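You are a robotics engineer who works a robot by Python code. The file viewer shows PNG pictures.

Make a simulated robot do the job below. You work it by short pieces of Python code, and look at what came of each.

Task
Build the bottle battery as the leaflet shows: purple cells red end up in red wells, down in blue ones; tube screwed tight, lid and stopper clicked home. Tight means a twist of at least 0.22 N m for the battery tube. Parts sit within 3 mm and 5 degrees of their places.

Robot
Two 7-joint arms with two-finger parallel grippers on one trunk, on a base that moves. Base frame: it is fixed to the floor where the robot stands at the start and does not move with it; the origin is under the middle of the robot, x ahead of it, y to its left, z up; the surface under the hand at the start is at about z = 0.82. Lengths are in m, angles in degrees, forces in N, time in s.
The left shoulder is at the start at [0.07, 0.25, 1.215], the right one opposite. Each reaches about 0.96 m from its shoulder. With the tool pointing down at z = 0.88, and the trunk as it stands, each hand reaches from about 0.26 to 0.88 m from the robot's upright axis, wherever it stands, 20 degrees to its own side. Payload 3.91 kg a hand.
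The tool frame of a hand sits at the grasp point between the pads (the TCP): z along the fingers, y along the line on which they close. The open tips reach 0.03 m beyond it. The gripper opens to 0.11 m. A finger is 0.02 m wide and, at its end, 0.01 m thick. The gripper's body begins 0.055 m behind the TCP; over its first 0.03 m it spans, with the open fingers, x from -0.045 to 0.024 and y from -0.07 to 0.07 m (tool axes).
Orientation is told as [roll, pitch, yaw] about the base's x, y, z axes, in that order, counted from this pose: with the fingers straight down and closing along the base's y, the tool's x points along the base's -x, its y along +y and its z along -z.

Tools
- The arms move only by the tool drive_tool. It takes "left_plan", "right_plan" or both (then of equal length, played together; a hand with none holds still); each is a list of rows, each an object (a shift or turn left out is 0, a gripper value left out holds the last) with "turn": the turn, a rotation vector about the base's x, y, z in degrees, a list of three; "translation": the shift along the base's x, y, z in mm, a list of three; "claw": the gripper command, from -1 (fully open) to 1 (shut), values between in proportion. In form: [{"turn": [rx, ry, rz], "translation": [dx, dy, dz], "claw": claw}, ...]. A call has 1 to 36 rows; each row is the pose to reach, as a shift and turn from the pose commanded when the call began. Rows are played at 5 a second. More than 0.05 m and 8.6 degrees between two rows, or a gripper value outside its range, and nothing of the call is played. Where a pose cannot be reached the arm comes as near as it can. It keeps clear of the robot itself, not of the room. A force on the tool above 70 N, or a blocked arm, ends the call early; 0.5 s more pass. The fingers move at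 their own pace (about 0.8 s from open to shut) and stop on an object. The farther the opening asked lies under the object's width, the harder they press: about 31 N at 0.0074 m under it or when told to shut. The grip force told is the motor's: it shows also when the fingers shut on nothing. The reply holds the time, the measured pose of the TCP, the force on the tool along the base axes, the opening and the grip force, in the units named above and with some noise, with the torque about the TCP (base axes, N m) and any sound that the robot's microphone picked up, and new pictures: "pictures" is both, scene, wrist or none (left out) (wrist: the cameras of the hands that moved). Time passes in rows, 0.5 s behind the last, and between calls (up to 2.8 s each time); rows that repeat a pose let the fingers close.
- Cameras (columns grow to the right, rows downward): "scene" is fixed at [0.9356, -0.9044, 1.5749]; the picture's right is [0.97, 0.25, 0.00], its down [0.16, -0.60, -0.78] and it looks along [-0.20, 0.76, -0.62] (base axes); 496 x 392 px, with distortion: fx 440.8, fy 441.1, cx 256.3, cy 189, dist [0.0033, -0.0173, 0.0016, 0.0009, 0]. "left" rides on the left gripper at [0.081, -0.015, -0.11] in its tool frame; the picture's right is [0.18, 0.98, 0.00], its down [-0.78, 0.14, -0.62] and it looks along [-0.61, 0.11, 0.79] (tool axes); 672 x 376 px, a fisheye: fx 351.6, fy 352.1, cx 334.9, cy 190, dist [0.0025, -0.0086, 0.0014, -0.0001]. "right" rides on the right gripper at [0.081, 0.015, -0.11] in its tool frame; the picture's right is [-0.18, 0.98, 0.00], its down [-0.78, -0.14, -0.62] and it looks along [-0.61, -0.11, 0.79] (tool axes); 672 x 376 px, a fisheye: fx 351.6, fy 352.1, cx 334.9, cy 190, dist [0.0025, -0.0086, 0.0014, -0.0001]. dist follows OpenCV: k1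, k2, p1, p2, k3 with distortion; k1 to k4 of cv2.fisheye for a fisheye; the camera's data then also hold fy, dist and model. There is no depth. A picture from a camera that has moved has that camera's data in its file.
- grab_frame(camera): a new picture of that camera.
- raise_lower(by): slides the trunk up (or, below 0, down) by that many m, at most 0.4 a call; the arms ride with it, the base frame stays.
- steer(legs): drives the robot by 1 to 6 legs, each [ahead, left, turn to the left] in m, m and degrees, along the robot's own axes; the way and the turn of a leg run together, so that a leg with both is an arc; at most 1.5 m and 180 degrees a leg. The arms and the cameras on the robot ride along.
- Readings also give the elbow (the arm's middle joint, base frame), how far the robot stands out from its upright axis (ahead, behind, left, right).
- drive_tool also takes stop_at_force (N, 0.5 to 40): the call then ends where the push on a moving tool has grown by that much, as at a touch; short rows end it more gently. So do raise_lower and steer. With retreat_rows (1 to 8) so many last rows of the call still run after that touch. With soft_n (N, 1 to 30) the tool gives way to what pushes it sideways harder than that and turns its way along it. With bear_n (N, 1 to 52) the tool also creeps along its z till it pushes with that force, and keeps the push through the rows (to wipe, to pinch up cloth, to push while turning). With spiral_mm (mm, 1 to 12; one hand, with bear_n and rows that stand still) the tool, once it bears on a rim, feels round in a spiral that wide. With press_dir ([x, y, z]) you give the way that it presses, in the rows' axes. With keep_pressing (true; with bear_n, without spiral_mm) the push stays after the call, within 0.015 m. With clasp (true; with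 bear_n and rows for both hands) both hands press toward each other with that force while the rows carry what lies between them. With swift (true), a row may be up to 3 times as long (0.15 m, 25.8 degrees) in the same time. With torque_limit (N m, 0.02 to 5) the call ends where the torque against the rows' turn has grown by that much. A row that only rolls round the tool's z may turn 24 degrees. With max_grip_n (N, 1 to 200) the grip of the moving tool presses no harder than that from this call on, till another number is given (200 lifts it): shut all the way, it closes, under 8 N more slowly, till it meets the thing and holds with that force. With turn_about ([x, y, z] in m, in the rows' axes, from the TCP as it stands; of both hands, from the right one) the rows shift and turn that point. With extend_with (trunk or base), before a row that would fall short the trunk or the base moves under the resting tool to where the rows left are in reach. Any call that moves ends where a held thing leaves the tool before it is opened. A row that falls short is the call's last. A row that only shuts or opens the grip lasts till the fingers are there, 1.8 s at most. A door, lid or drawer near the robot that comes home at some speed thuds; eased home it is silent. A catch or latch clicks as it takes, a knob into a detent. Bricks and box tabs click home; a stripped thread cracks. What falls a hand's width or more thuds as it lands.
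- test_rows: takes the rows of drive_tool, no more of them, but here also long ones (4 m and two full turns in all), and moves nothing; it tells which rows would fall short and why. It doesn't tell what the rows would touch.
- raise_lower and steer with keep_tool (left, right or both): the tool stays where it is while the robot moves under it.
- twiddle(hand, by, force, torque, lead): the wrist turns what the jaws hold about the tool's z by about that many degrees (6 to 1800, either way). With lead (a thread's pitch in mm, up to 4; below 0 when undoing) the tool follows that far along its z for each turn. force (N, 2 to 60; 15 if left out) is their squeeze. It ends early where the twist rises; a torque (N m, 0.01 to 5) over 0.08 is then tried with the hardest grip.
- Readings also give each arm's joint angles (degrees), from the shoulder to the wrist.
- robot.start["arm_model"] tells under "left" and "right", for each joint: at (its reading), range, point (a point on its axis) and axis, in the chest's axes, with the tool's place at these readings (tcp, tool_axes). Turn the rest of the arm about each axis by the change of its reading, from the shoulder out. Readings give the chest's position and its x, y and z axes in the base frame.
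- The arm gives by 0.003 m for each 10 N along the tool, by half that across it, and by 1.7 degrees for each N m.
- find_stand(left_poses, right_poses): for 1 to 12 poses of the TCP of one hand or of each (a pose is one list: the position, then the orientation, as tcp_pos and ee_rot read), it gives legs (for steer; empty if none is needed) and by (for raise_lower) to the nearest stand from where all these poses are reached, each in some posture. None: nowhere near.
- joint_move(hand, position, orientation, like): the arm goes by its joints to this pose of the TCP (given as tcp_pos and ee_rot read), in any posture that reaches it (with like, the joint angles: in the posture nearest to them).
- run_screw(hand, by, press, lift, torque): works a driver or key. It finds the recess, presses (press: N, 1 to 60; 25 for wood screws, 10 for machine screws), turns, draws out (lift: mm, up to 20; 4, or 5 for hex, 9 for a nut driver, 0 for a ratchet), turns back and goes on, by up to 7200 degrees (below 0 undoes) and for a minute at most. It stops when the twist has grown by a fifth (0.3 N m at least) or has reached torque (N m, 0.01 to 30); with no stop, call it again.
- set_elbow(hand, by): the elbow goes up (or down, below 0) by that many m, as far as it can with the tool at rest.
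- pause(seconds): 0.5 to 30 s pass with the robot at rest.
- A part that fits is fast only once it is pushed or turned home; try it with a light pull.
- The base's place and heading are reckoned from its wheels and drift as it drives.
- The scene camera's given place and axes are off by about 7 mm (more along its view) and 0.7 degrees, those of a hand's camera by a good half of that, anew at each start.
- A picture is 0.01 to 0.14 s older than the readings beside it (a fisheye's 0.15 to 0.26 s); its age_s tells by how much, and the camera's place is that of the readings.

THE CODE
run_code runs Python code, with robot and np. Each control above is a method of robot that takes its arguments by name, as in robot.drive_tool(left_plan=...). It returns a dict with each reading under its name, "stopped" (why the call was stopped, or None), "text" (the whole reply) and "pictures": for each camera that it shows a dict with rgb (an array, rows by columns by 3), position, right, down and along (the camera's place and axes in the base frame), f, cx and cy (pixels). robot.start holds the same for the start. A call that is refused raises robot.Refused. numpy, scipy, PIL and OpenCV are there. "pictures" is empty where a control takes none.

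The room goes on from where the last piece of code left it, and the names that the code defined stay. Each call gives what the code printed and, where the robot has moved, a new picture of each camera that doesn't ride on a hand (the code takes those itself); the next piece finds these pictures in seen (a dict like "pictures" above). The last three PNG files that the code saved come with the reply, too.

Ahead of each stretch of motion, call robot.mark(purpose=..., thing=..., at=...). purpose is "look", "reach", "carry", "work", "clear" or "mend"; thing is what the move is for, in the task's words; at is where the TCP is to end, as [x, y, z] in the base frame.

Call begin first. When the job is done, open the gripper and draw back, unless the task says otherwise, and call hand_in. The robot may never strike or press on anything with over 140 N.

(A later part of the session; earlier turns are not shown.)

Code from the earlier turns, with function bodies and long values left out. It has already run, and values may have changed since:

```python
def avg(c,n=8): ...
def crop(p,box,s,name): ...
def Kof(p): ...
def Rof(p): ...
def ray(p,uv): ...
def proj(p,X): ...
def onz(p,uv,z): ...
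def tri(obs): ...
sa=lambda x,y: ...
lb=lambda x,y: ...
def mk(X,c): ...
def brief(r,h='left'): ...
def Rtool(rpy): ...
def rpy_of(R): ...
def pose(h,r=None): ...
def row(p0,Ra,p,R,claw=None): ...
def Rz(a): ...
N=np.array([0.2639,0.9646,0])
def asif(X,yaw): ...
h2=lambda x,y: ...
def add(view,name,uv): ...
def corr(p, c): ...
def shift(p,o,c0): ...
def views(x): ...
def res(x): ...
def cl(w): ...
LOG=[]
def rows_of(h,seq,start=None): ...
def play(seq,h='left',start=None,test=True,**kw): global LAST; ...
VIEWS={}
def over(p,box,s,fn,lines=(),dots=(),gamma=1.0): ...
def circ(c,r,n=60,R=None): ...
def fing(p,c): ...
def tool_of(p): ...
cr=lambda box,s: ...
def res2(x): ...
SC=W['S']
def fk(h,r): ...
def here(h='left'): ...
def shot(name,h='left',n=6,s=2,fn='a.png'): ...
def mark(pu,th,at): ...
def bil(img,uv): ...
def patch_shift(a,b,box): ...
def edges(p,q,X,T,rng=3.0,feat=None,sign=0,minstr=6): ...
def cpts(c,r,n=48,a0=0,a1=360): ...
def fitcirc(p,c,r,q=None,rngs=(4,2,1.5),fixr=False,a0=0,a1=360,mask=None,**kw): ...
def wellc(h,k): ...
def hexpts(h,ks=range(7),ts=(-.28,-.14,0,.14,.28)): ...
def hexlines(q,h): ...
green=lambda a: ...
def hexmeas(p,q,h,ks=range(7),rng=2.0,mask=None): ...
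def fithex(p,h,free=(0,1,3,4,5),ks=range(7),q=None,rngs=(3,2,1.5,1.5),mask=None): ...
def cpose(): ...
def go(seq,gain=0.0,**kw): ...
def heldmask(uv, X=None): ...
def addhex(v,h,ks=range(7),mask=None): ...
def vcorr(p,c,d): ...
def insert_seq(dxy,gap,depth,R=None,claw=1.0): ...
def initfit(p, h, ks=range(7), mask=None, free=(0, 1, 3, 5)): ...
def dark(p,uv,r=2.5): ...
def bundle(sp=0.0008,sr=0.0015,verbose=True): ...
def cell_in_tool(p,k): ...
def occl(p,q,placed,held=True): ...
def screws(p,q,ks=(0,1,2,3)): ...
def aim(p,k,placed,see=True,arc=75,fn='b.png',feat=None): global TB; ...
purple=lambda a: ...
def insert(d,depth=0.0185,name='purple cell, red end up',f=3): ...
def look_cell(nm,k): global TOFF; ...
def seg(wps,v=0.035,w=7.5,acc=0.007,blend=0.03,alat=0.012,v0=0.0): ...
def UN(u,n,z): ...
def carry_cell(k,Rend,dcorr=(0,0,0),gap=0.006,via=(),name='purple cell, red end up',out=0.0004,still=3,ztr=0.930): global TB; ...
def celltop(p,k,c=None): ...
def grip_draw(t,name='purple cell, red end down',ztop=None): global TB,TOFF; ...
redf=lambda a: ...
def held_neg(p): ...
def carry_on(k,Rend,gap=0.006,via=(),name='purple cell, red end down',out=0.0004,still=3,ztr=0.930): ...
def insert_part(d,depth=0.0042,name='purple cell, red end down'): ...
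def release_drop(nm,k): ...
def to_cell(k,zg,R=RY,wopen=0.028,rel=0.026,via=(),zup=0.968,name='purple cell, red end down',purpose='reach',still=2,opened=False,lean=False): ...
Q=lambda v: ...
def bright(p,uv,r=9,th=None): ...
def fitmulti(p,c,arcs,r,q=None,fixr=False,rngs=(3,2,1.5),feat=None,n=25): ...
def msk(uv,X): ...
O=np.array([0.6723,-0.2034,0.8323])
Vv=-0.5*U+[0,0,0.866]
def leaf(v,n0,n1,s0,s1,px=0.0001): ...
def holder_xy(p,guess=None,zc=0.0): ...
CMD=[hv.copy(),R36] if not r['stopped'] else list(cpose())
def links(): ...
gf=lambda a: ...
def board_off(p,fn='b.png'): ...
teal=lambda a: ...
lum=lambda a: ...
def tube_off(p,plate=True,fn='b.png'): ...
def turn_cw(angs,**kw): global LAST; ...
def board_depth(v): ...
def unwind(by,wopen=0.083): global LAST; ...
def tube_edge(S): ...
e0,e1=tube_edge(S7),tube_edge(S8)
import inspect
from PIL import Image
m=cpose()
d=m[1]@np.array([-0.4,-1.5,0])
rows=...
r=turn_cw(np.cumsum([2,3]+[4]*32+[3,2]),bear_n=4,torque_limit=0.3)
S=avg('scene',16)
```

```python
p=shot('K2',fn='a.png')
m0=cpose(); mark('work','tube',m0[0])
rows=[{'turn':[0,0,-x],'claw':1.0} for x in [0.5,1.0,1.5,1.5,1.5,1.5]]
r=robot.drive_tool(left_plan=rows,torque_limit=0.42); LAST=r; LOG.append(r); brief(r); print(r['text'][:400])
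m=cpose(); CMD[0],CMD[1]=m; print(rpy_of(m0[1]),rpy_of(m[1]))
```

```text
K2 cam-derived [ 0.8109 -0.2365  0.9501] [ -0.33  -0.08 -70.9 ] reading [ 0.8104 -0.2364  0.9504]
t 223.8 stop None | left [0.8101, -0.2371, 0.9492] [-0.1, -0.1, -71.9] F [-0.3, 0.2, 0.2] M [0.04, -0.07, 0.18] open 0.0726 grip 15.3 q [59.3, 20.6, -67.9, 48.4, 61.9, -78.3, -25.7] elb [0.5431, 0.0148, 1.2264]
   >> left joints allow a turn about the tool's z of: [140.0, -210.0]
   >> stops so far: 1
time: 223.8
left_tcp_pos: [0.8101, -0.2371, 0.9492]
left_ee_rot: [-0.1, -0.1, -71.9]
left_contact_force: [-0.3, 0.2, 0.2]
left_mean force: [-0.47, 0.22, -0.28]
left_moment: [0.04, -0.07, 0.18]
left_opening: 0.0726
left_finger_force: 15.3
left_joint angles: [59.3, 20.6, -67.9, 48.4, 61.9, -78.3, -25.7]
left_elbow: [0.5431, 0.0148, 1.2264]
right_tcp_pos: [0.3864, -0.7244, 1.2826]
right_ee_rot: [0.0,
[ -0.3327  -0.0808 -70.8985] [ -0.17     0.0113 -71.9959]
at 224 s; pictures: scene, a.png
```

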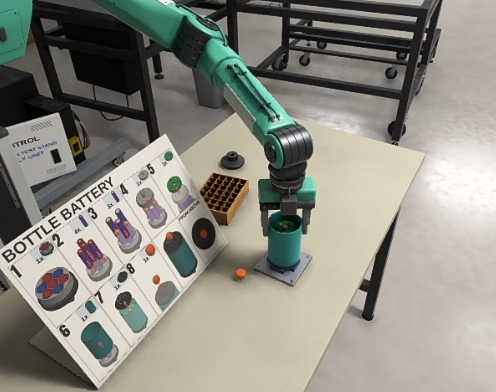

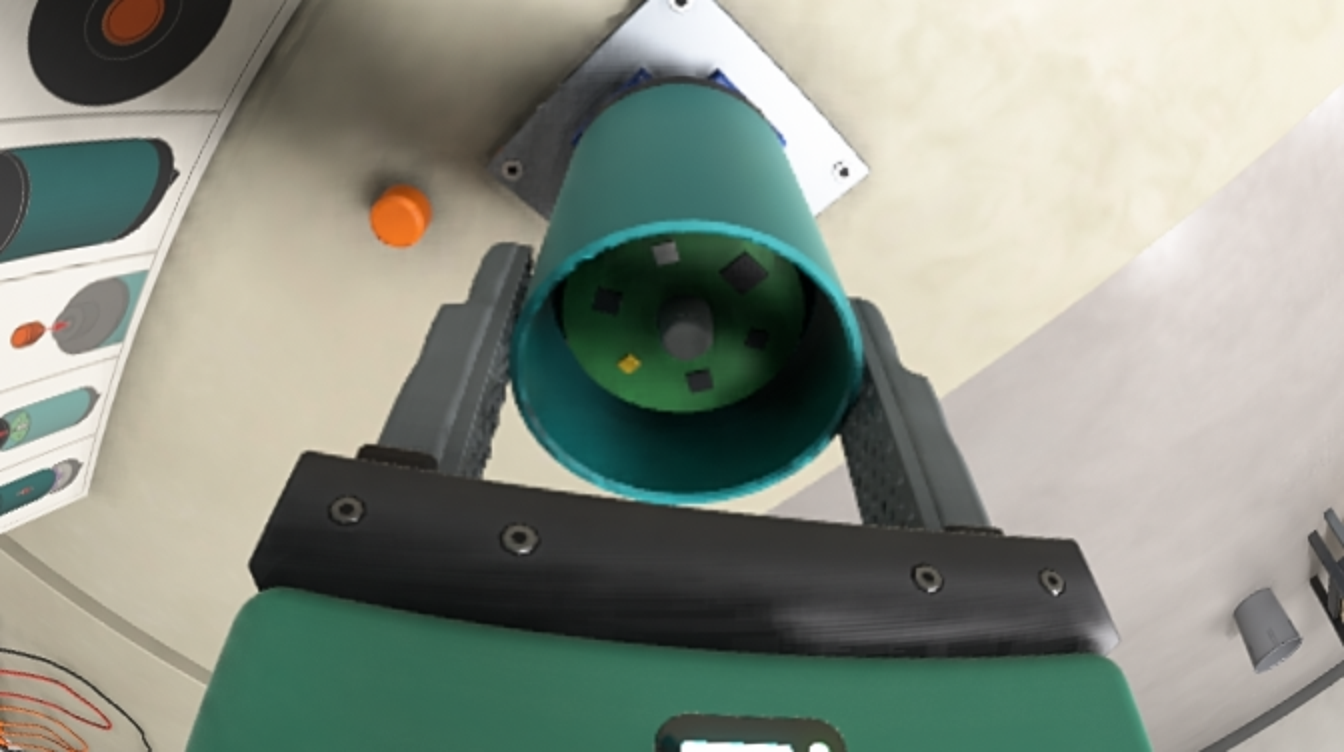

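```python
m0=cpose(); mark('work','tube',m0[0])
rows=[{'turn':[0,0,-x],'claw':1.0} for x in [0.6,1.2,1.8,1.8,1.8]]
r=robot.drive_tool(left_plan=rows,torque_limit=0.27); LAST=r; LOG.append(r); brief(r)
m=cpose(); CMD[0],CMD[1]=m; print(rpy_of(m0[1]),rpy_of(m[1]))
```

```text
t 225.7 stop None | left [0.8113, -0.2367, 0.9496] [-0.2, 0.2, -73.7] F [-2.3, -1.1, 0.0] M [-0.08, 0.06, 0.3] open 0.0725 grip 15.4 q [59.5, 20.4, -67.9, 47.8, 62.2, -78.4, -27.8] elb [0.5431, 0.012, 1.2252]
   >> left joints allow a turn about the tool's z of: [140.0, -210.0]
   >> stops so far: 1
[ -0.17     0.0113 -71.9959] [ -0.4103   0.0271 -73.667 ]
at 226 s; pictures: scene
```

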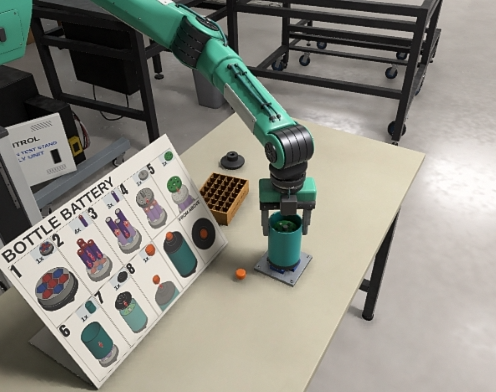

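```python
p=shot('K3',fn=None)
for k in ['K2','K3']:
    p=VIEWS[k]
    c,r_,e,uv=fitcirc(p,[0.8095,-0.2355,0.9505],0.0361,rngs=(6,3,2),feat=teal)
    print(k,c,r_,e,'tool',(p['cRt'].T@(c-p['ctcp'])*1000).round(1))
L0=np.array([0.580,0.121,0.84])
ims=[]
for k,p in VIEWS.items():
    try:
        uv=proj(Q(k),L0[None])[0]
    except Exception as e:
        print(k,'err',e); continue
    d=np.linalg.norm(Q(k)['position']-L0) if 'position' in Q(k) else None
    if 20<uv[0]<650 and 10<uv[1]<360: print(k,uv.round(0),d)
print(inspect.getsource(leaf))
S=avg('scene',16); over(S,(205,135,260,185),16,'s.png',gamma=0.6)
```

```text
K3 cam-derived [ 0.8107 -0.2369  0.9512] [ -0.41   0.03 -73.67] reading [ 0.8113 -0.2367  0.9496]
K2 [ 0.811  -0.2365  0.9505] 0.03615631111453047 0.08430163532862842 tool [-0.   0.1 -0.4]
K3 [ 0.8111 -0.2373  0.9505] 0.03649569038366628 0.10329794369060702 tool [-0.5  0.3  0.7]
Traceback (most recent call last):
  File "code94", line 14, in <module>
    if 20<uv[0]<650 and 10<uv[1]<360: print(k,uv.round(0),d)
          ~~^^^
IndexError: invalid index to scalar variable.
at 226 s; pictures: none, as the robot has not moved
```

```python
for k,p in VIEWS.items():
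    try:
        q=Q(k); uv=np.ravel(proj(q,L0))
    except Exception as e:
        print(k,'err',e); continue
    d=np.linalg.norm(np.array(q['position'])-L0)
    if 10<uv[0]<660 and 5<uv[1]<370 and np.dot(q['along'],L0-q['position'])>0: print(k,uv.round(0),round(d,3))
S=avg('scene',16); over(S,(205,135,260,185),16,'s.png',gamma=0.6)
```

```text
T2 [348. 326.] 0.592
T3 [349. 362.] 0.559
T5 [167. 329.] 0.545
T6 [451. 345.] 0.554
T8 [141. 318.] 0.539
K0 [141. 318.] 0.539
at 226 s; pictures: s.png
```

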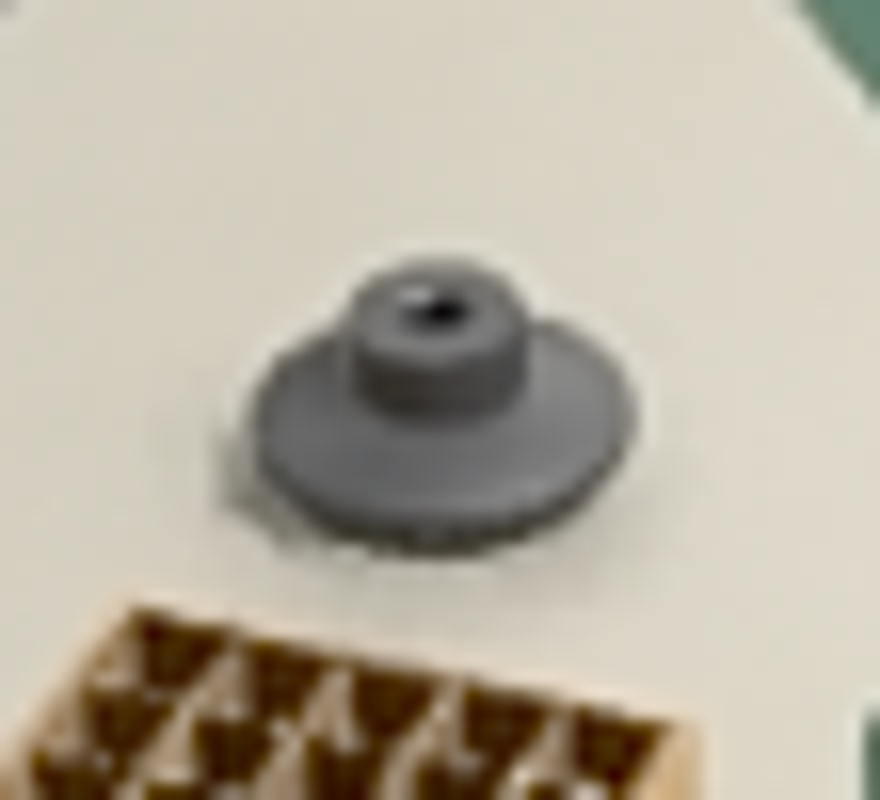

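```python
print(list(VIEWS.keys()))
# where are the panels; rank views by resolution on panels 7, 8
for nm,(n_,s_) in {'7':(-0.31,0.06),'8':(-0.225,0.06),'fin':(-0.14,0.06)}.items():
    X=O+n_*N+s_*Vv; res=[]
    for k in VIEWS:
        q=Q(k); uv=proj(q,X)
        if 20<uv[0]<650 and 20<uv[1]<356 and np.dot(q['along'],X-q['position'])>0:
            a=proj(q,X+0.01*N)-uv; b=proj(q,X+0.01*Vv)-uv
            res.append((round(abs(a[0]*b[1]-a[1]*b[0])**.5,1),k,uv.round(0).tolist()))
    print(nm,sorted(res,reverse=True)[:6])
```

```text
['L3', 'h1', 'g1', 'w1', 'p0', 'p1', 'p2', 'g2', 'g3', 'w2', 'i1', 'i2', 'i3', 'G0', 'G1', 'G2', 'C0', 'C1', 'C2', 'A0', 'A1', 'A2', 'D0', 'D1', 'D2', 'D3', 'D4', 'F0', 'F1', 'F2', 'F3', 'B0', 'B1', 'B2', 'B3', 'P0', 'P1', 'P2', 'P3', 'P4', 'P5', 'P6', 'P7', 'Q0', 'Q1', 'Q2', 'Q3', 'Q4', 'Q5', 'T0', 'T1', 'T2', 'T3', 'T4', 'T5', 'T6', 'T7', 'T8', 'K0', 'K1', 'K2', 'K3']
7 [(np.float64(7.2), 'T5', [638.0, 248.0]), (np.float64(7.0), 'T8', [617.0, 269.0]), (np.float64(7.0), 'K0', [617.0, 269.0]), (np.float64(5.8), 'D4', [147.0, 329.0]), (np.float64(5.8), 'D3', [147.0, 329.0]), (np.float64(5.8), 'D2', [150.0, 321.0])]
8 [(np.float64(9.1), 'T2', [637.0, 66.0]), (np.float64(8.6), 'T5', [584.0, 261.0]), (np.float64(8.4), 'T8', [564.0, 278.0]), (np.float64(8.4), 'K0', [564.0, 278.0]), (np.float64(7.5), 'K3', [27.0, 192.0]), (np.float64(7.5), 'D4', [129.0, 288.0])]
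fin [(np.float64(13.0), 'T6', [650.0, 54.0]), (np.float64(11.6), 'T3', [621.0, 153.0]), (np.float64(10.2), 'K2', [32.0, 114.0]), (np.float64(10.1), 'K3', [37.0, 125.0]), (np.float64(10.0), 'T5', [513.0, 274.0]), (np.float64(10.0), 'T2', [578.0, 114.0])]
at 226 s; pictures: none, as the robot has not moved
```

```python
a=leaf('T5',-0.36,-0.015,0.0,0.15,px=0.00025); b=leaf('D3',-0.36,-0.015,0.0,0.15,px=0.00025)
im=Image.new('RGB',(a.width,a.height*2)); im.paste(a,(0,0)); im.paste(b,(0,a.height)); im.save('l.png')
over(S,(90,235,230,345),8,'s.png',gamma=0.8)
```

```text
at 226 s; pictures: l.png, s.png
```

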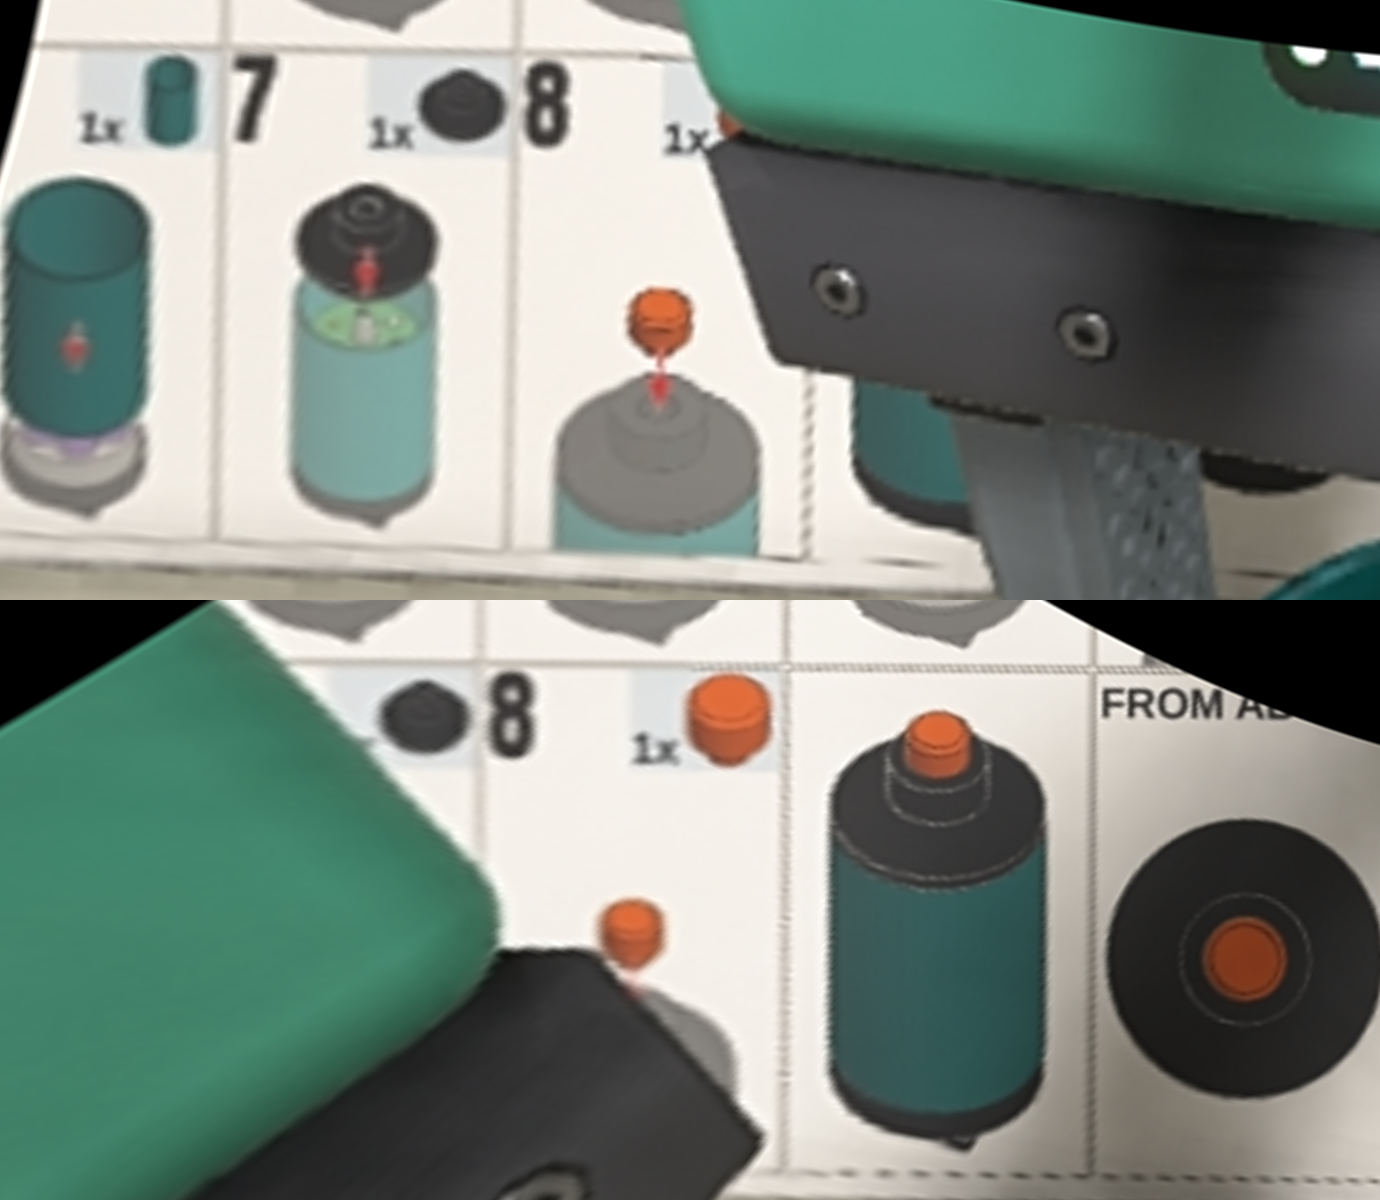

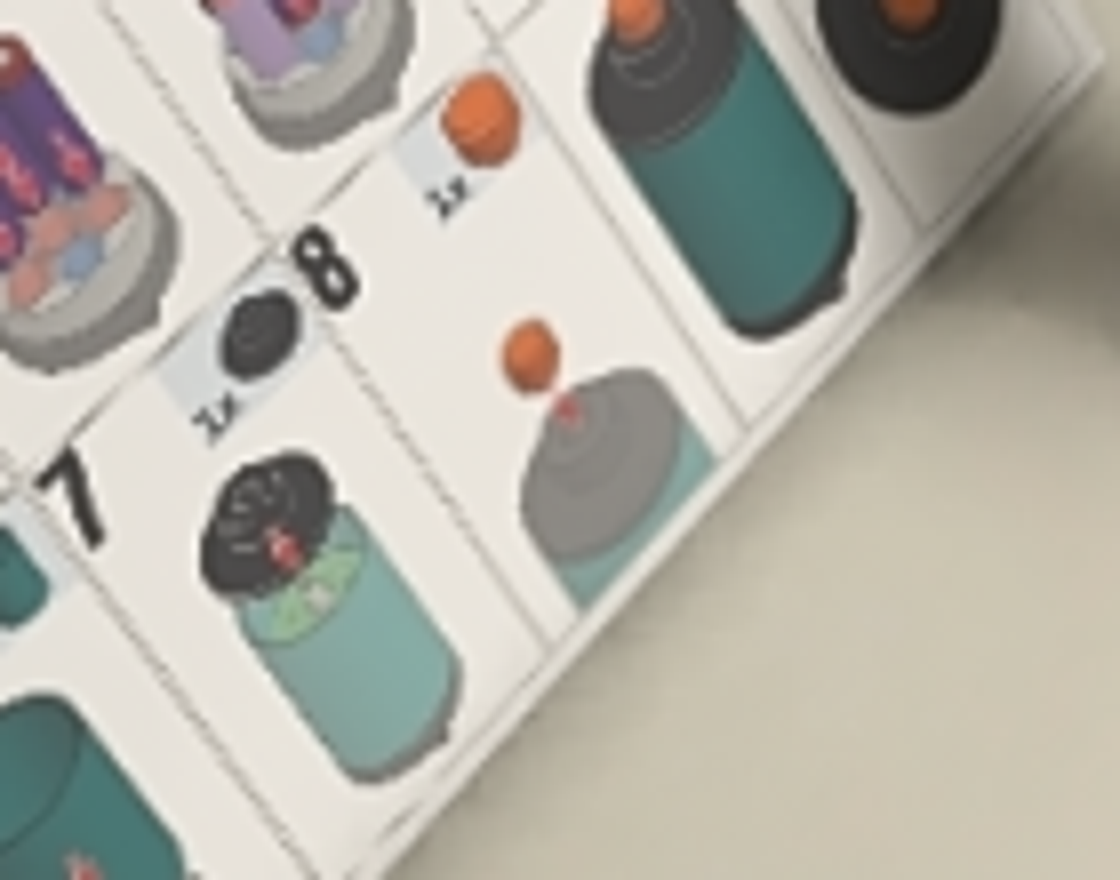

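```python
TUBE_C=dict(tcp=cpose()[0].copy(),q=LAST['left_joint angles'])
CMD[0],CMD[1]=cpose()
p0,R0=CMD[0].copy(),CMD[1].copy()
RL=Rtool([0,0,-65])
up=p0+[0,0,0.062]
hov=np.array([0.580,0.121,0.925])
mark('clear','tube',up)
path=seg([(p0,R0,cl(0.088)),(up,Rtool([0,0,-73]),cl(0.088)),(np.array([0.61,0.075,0.99]),RL,cl(0.06)),(hov,RL,cl(0.06))],v=0.045,acc=0.009,blend=[0,0.018,0.06,0])
seq=[(p0,R0,cl(0.088))]+path+[path[-1]]*2
print(len(seq)); 
for s_ in seq[:10]: print(s_[0].round(4),s_[2])
```

```text
22
[ 0.8107 -0.2369  0.9512] -0.5999999999999999
[ 0.8107 -0.2369  0.9554] -0.5999999999999999
[ 0.8107 -0.2369  0.9679] -0.5999999999999999
[ 0.8107 -0.2369  0.9882] -0.5999999999999999
[ 0.8097 -0.2354  1.0046] -0.5999999999999999
[ 0.8047 -0.2276  1.0116] -0.5915747378914631
[ 0.7948 -0.2121  1.0113] -0.5595445083843363
[ 0.7804 -0.1897  1.0097] -0.5230244311549904
[ 0.7615 -0.1604  1.0075] -0.4751244770539329
[ 0.7387 -0.125   1.0048] -0.41732488319901595
at 226 s; pictures: none, as the robot has not moved
```

```python
up=p0+[0,0,0.052]
mark('clear','tube',up)
Ru=Rtool([0,0,-73])
r=go([(p0,R0,cl(0.088))]+seg([(p0,R0,cl(0.088)),(up,Ru,cl(0.088))],v=0.04,acc=0.012),max_grip_n=200)
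mark('reach','lid',hov)
path=seg([(up,Ru,cl(0.088)),(np.array([0.61,0.075,0.995]),RL,cl(0.06)),(hov,RL,cl(0.06))],v=0.045,acc=0.009,blend=[0,0.06,0])
r=go(path+[path[-1]]*2)
p=shot('M0')
```

```text
6 rows; err mm [-1.8  2.1 -0.3]
t 227.6 stop None | left [0.8089, -0.2348, 1.0029] [0.1, -0.4, -73.7] F [-0.7, -0.7, -0.6] M [0.01, -0.01, 0.0] open 0.0878 grip 0.0 q [61.4, 23.8, -66.5, 55.8, 62.4, -83.5, -24.5] elb [0.551, 0.032, 1.2429]
   >> left joints allow a turn about the tool's z of: [150.0, -240.0]
   >> stops so far: 1
  C err mm [ 0.6  2.3 -0.4] deg [-0.27 -0.24 -0.65]
18 rows; err mm [-0.6  1.1 -1. ]
t 231.9 stop None | left [0.5794, 0.1221, 0.924] [0.2, -0.4, -65.7] F [0.0, -0.1, -0.8] M [-0.03, 0.04, 0.01] open 0.0598 grip 0.1 q [27.6, 77.6, -67.3, 105.5, 65.0, -56.4, -11.5] elb [0.3815, 0.36, 1.328]
   >> left joints allow a turn about the tool's z of: [160.0, -180.0]
   >> stops so far: 1
  C err mm [-0.1  0.8  0.5] deg [-0.28 -0.42 -0.64]
M0 cam-derived [0.5799 0.1218 0.9255] [  0.26  -0.43 -65.64] reading [0.5794 0.1221 0.924 ]
at 232 s; pictures: scene, a.png
```

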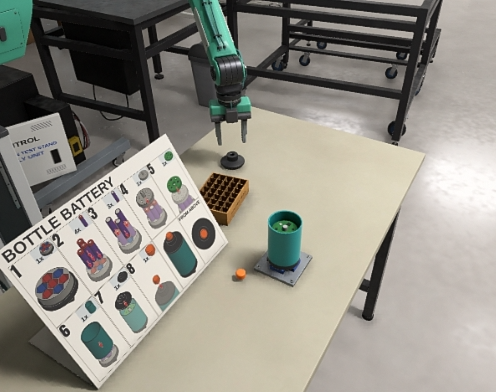

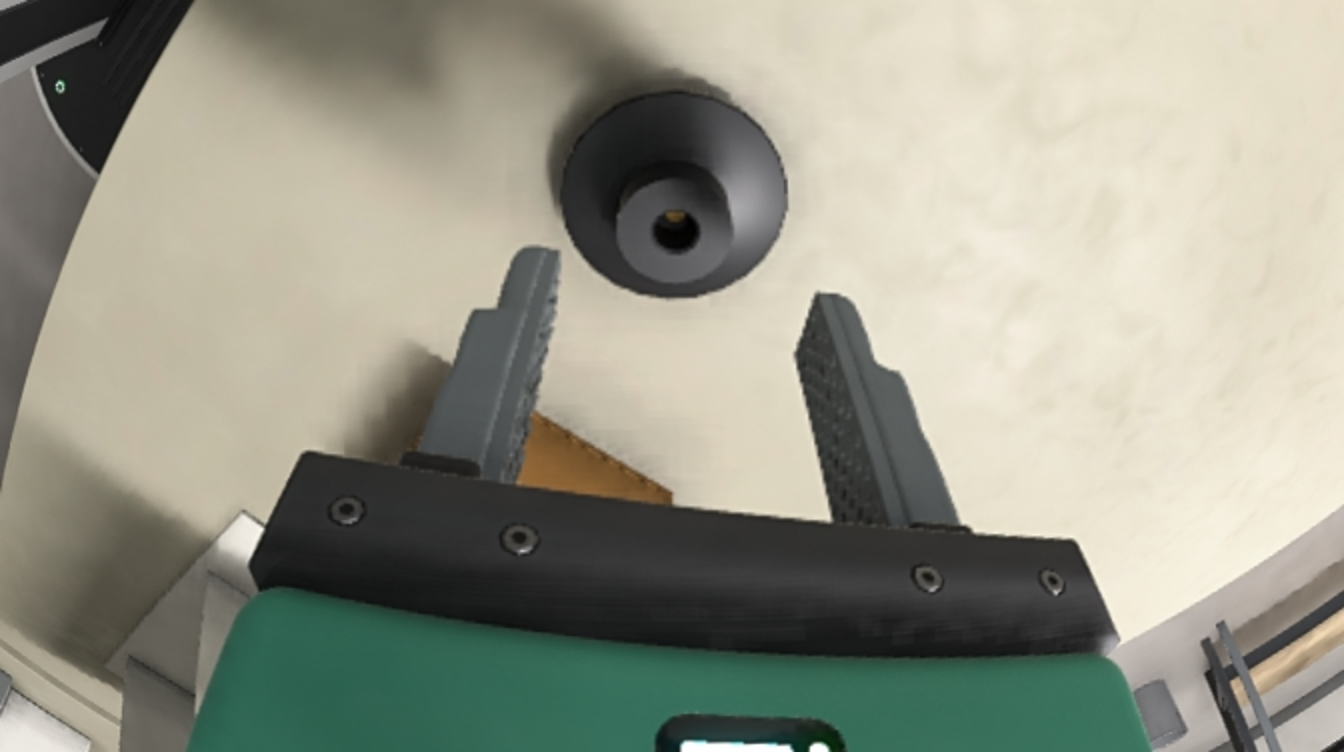

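```python
p=shot('M0',n=12,fn=None); q=Q('M0')
over(p,(265,30,410,165),8,'a.png',gamma=0.6)
for z in [0.826,0.828,0.830,0.832]:
    c0=onz(q,h2(675,195),z)
    c,r_,e,uv=fitcirc(p,c0,0.036,rngs=(5,3,2),feat=lum); print('rim',z,c.round(4),round(r_,4),round(e,2))
for z in [0.848,0.850,0.852,0.854,0.856]:
    c0=onz(q,h2(675,230),z)
    c,r_,e,uv=fitcirc(p,c0,0.017,rngs=(3,2,1.5),feat=lum,a0=150,a1=430); c2,r2,e2,uv2=fitcirc(p,c0,0.0065,rngs=(3,2,1.5),feat=lum)
    print('knob',z,c.round(4),round(r_,4),round(e,2),'hole',c2.round(4),round(r2,4),round(e2,2))
S=avg('scene',16); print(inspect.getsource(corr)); print(type(SC), SC.keys() if hasattr(SC,'keys') else SC)
```

```text
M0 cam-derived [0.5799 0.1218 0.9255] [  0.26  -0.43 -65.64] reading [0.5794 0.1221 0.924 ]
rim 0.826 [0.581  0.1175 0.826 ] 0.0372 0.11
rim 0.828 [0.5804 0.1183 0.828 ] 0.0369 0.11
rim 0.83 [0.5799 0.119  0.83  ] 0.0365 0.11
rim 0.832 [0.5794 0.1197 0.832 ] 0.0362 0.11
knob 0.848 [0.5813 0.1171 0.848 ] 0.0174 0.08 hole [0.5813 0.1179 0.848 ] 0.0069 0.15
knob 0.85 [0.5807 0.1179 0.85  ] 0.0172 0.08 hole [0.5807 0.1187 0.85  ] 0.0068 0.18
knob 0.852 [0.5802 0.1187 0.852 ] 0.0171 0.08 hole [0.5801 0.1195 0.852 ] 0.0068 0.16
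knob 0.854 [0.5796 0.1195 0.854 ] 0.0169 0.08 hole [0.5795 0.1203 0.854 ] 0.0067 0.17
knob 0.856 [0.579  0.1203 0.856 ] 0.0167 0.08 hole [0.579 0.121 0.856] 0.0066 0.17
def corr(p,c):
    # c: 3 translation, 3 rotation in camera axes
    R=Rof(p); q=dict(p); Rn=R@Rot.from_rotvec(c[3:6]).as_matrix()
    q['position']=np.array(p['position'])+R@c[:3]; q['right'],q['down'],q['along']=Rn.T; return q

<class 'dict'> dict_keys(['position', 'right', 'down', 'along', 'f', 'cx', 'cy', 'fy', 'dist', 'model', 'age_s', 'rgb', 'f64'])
at 232 s; pictures: a.png
```

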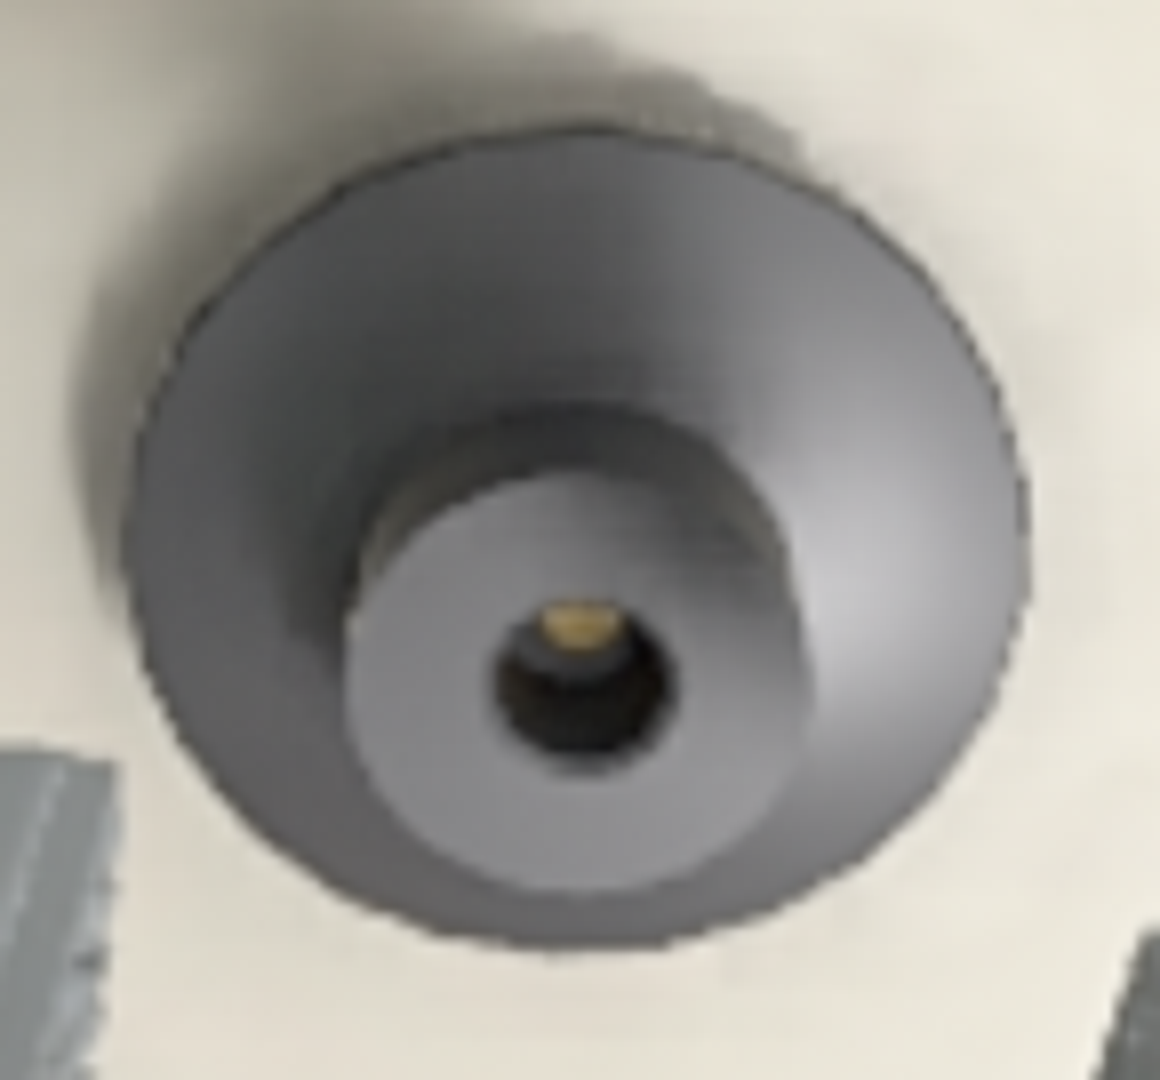

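```python
LC=np.array([0.5798,0.1192])
# knob foot from near-side arc
for z in [0.836,0.838,0.840,0.842]:
    print(z,[proj(q,np.r_[LC,z]+0.017*np.array([np.cos(a),np.sin(a),0])).round(1) for a in np.radians([100,104,108])])
print('foot px',265+585/8-.5,30+402/8-.5,'top near px',265+585/8-.5,30+470/8-.5)
SS=dict(SC); SS['f64']=S['f64']
lines=[(proj(SS,circ(np.r_[LC,z],r_)),c) for z,r_,c in [(0.8205,0.0335,'blue'),(0.830,0.0363,'red'),(0.840,0.017,'green'),(0.853,0.017,'yellow')]]
over(S,(210,142,255,178),20,'s.png',gamma=0.6,lines=lines)
lines=[(proj(q,circ(np.r_[LC,z],r_)),c) for z,r_,c in [(0.830,0.0363,'red'),(0.840,0.017,'green'),(0.853,0.017,'yellow'),(0.852,0.0065,'cyan')]]
over(p,(265,30,410,165),8,'a.png',gamma=0.6,lines=lines)
```

```text
0.836 [array([348.7,  80.6]), array([346.9,  79.9]), array([345. ,  79.3])]
0.838 [array([348.8,  81.8]), array([347. ,  81.1]), array([345.1,  80.5])]
0.84 [array([349.,  83.]), array([347.1,  82.2]), array([345.2,  81.6])]
0.842 [array([349.1,  84.2]), array([347.3,  83.4]), array([345.3,  82.8])]
foot px 337.625 79.75 top near px 337.625 88.25
at 232 s; pictures: s.png, a.png
```

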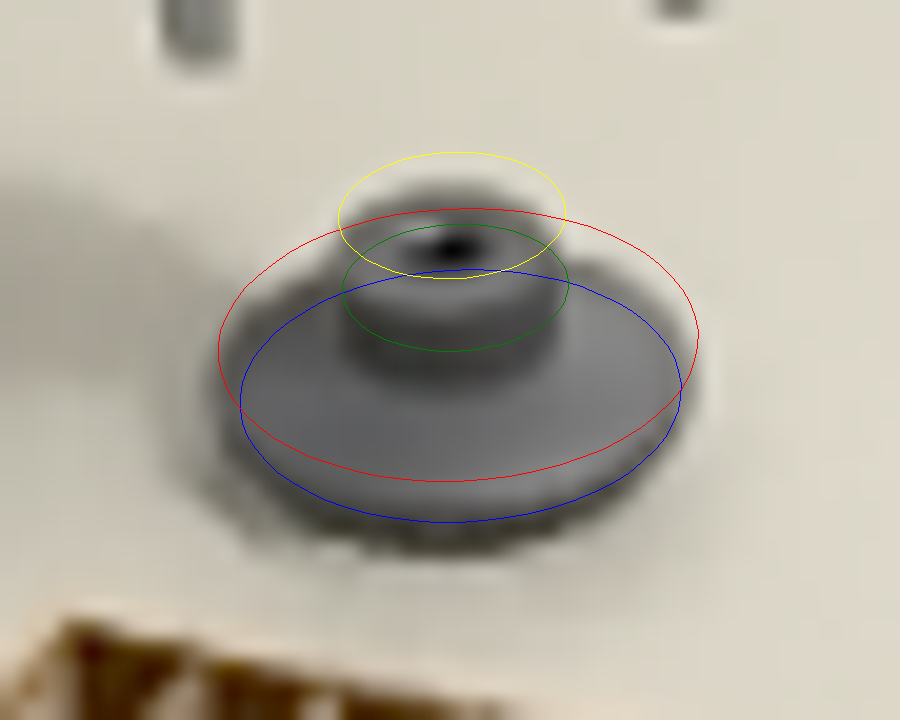

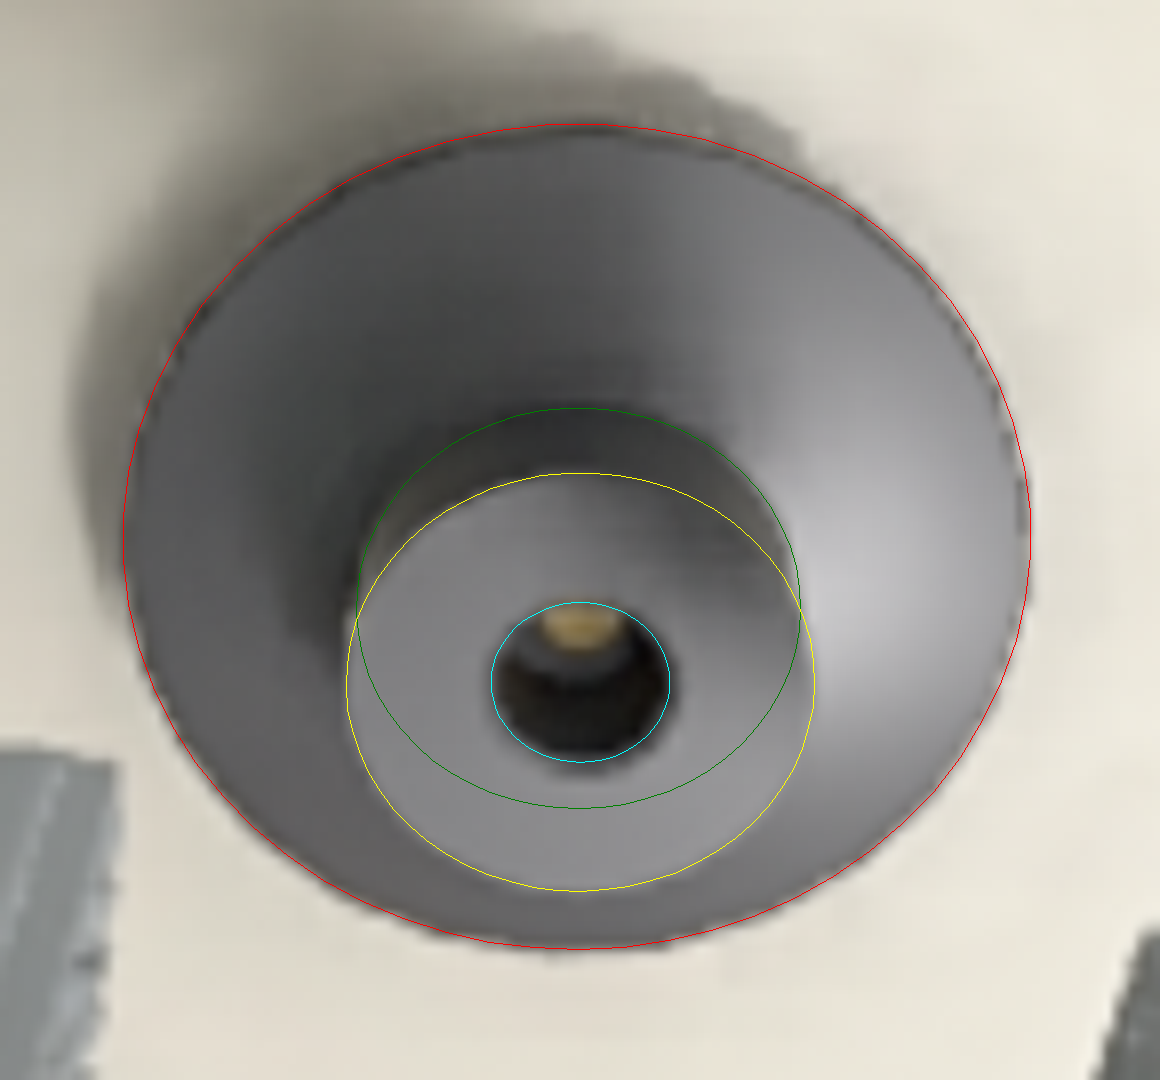

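```python
G=np.array([0.5802,0.1183,0.8725])
mark('reach','lid',G)
path=seg([(CMD[0],CMD[1],cl(0.06)),(G+[0,0,0.025],RL,cl(0.052)),(G,RL,cl(0.046))],v=0.02,acc=0.006,blend=[0,0.01,0])
r=go(path+[path[-1]])
p=shot('M1',n=12,fn=None); q=Q('M1')
def lidfit(p,q,c0,zr,show=None,rr=0.0365):
    out={}
    a=np.degrees(np.arctan2(p['cRt'][1,0],p['cRt'][0,0]))
    c,r_,e,uv=fitcirc(p,np.r_[c0,zr],rr,rngs=(6,3,2),feat=lum,a0=a-70,a1=a+70)
    c2,r2,e2,uv2=fitcirc(p,np.r_[c0,zr+0.023],0.017,rngs=(5,3,1.5),feat=lum)
    if show: over(p,(220,40,460,250),5,show,gamma=0.6,dots=[(uv,'red'),(uv2,'yellow')])
    return (c.round(4),round(r_,4),round(e,2)),(c2.round(4),round(r2,4),round(e2,2))
for zr in [0.826,0.828,0.830,0.832]: print(lidfit(p,q,G[:2],zr,'a.png' if zr==0.828 else None))
```

```text
7 rows; err mm [-0.8  1.8 -0.1]
t 233.6 stop None | left [0.5794, 0.1201, 0.8724] [0.1, -0.3, -65.5] F [0.5, 0.2, 0.6] M [0.0, -0.01, -0.04] open 0.0459 grip 0.2 q [25.3, 72.1, -68.6, 98.8, 62.1, -53.1, -12.0] elb [0.3887, 0.3466, 1.2904]
   >> left joints allow a turn about the tool's z of: [160.0, -190.0]
   >> stops so far: 1
  C err mm [ 0.3  0.8 -1.5] deg [-0.22 -0.27 -0.52]
M1 cam-derived [0.5805 0.1191 0.871 ] [  0.16  -0.31 -65.52] reading [0.5794 0.1201 0.8724]
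((array([0.5826, 0.1176, 0.826 ]), np.float64(0.0379), 0.24), (array([0.5818, 0.1192, 0.849 ]), np.float64(0.0173), 0.07))
((array([0.5806, 0.1212, 0.828 ]), np.float64(0.0359), 0.17), (array([0.5817, 0.1197, 0.851 ]), np.float64(0.0176), 0.18))
((array([0.5799, 0.1221, 0.83  ]), np.float64(0.0354), 0.16), (array([0.5808, 0.1206, 0.853 ]), np.float64(0.0174), 0.18))
((array([0.5805, 0.1204, 0.832 ]), np.float64(0.0364), 0.23), (array([0.58  , 0.1218, 0.855 ]), np.float64(0.0171), 0.15))
at 234 s; pictures: scene, a.png
```

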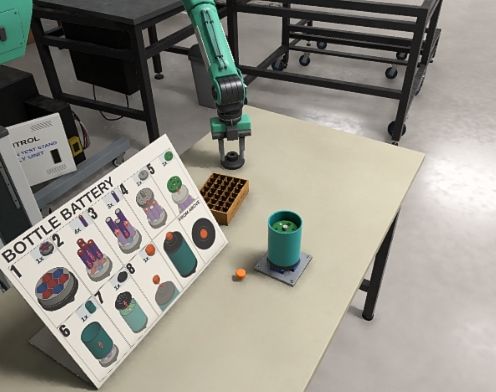

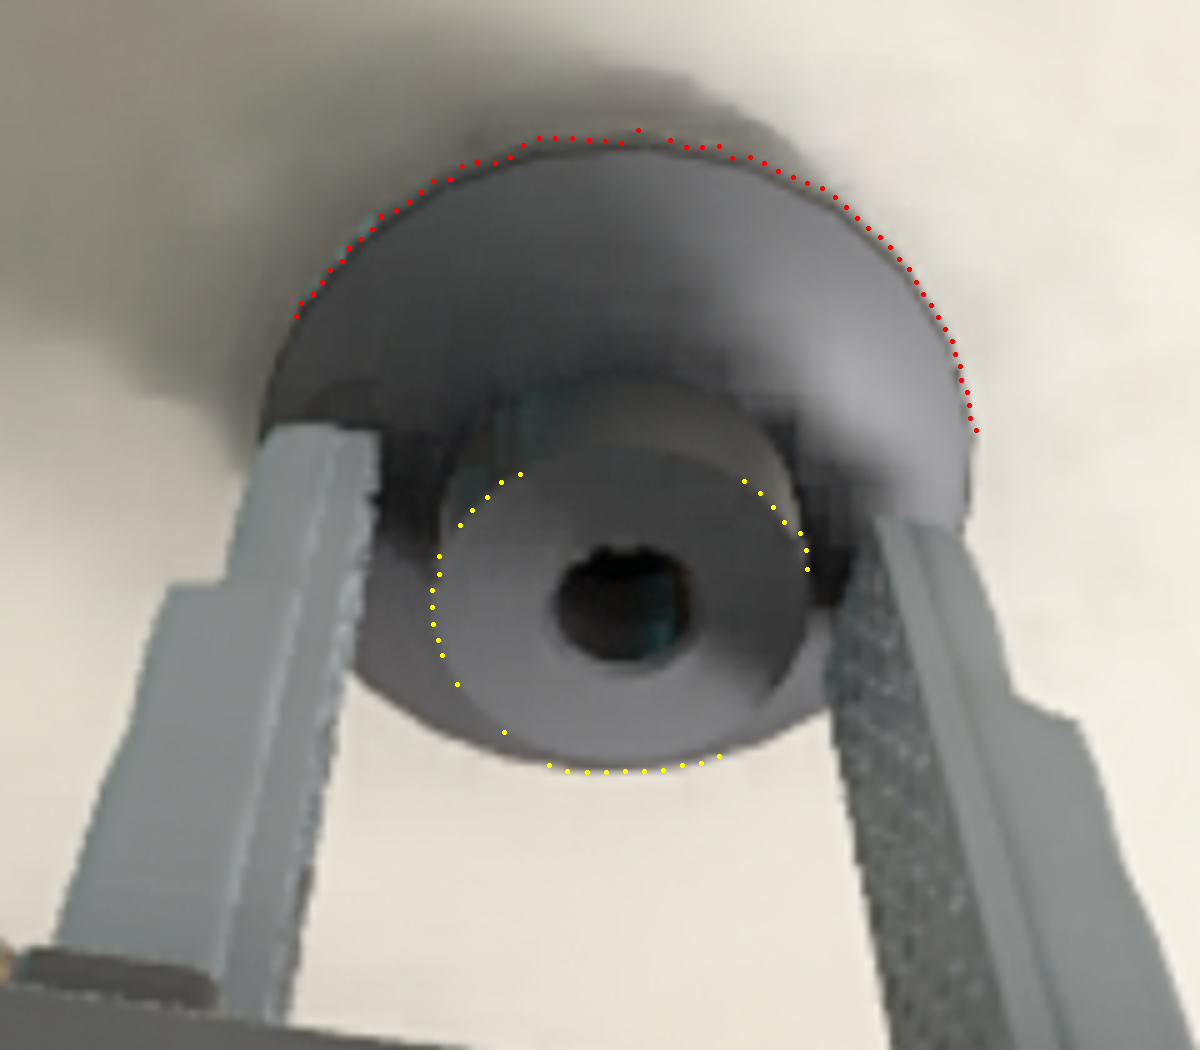

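```python
print(tri([(Q('M0'),(337.6,115.5)),(Q('M1'),(344.3,161.1))]))
def lidrim(p,q,c0,zr,fixr=None,arcs=((-85,80),(140,215)),show=None):
    a=np.degrees(np.arctan2(p['cRt'][1,0],p['cRt'][0,0]))
    c,r_,e,uv=fitmulti(p,np.r_[c0,zr],[(0,0,a+x,a+y) for x,y in arcs],fixr or 0.0365,q=q,fixr=bool(fixr),rngs=(5,3,2),feat=lum,n=30)
    if show: over(p,(220,40,460,250),5,show,gamma=0.6,dots=[(uv,'red')])
    return c,r_,e
for zr in [0.824,0.826,0.828,0.830,0.832]:
    a=lidrim(VIEWS['M0'],Q('M0'),G[:2],zr,arcs=((0,359),)); b=lidrim(p,q,G[:2],zr,arcs=((-70,75),(155,215)),show='a.png' if zr==0.828 else None)
    print(zr,a[0].round(4),round(a[1],4),'|',b[0].round(4),round(b[1],4),round(b[2],2))
S=avg('scene',16); over(S,(210,130,255,178),20,'s.png',gamma=0.6)
```

```text
(array([0.5834, 0.1162, 0.8433]), [[1.3, -0.2], [-1.6, 0.2]])
0.824 [0.5815 0.1169 0.824 ] 0.0376 | [0.5825 0.1181 0.824 ] 0.0376 0.12
0.826 [0.581  0.1176 0.826 ] 0.0372 | [0.5818 0.119  0.826 ] 0.0371 0.11
0.828 [0.5805 0.1183 0.828 ] 0.0369 | [0.5811 0.1199 0.828 ] 0.0366 0.11
0.83 [0.5799 0.119  0.83  ] 0.0365 | [0.5804 0.1208 0.83  ] 0.0362 0.11
0.832 [0.5794 0.1197 0.832 ] 0.0362 | [0.5797 0.1217 0.832 ] 0.0357 0.12
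at 234 s; pictures: a.png, s.png
```

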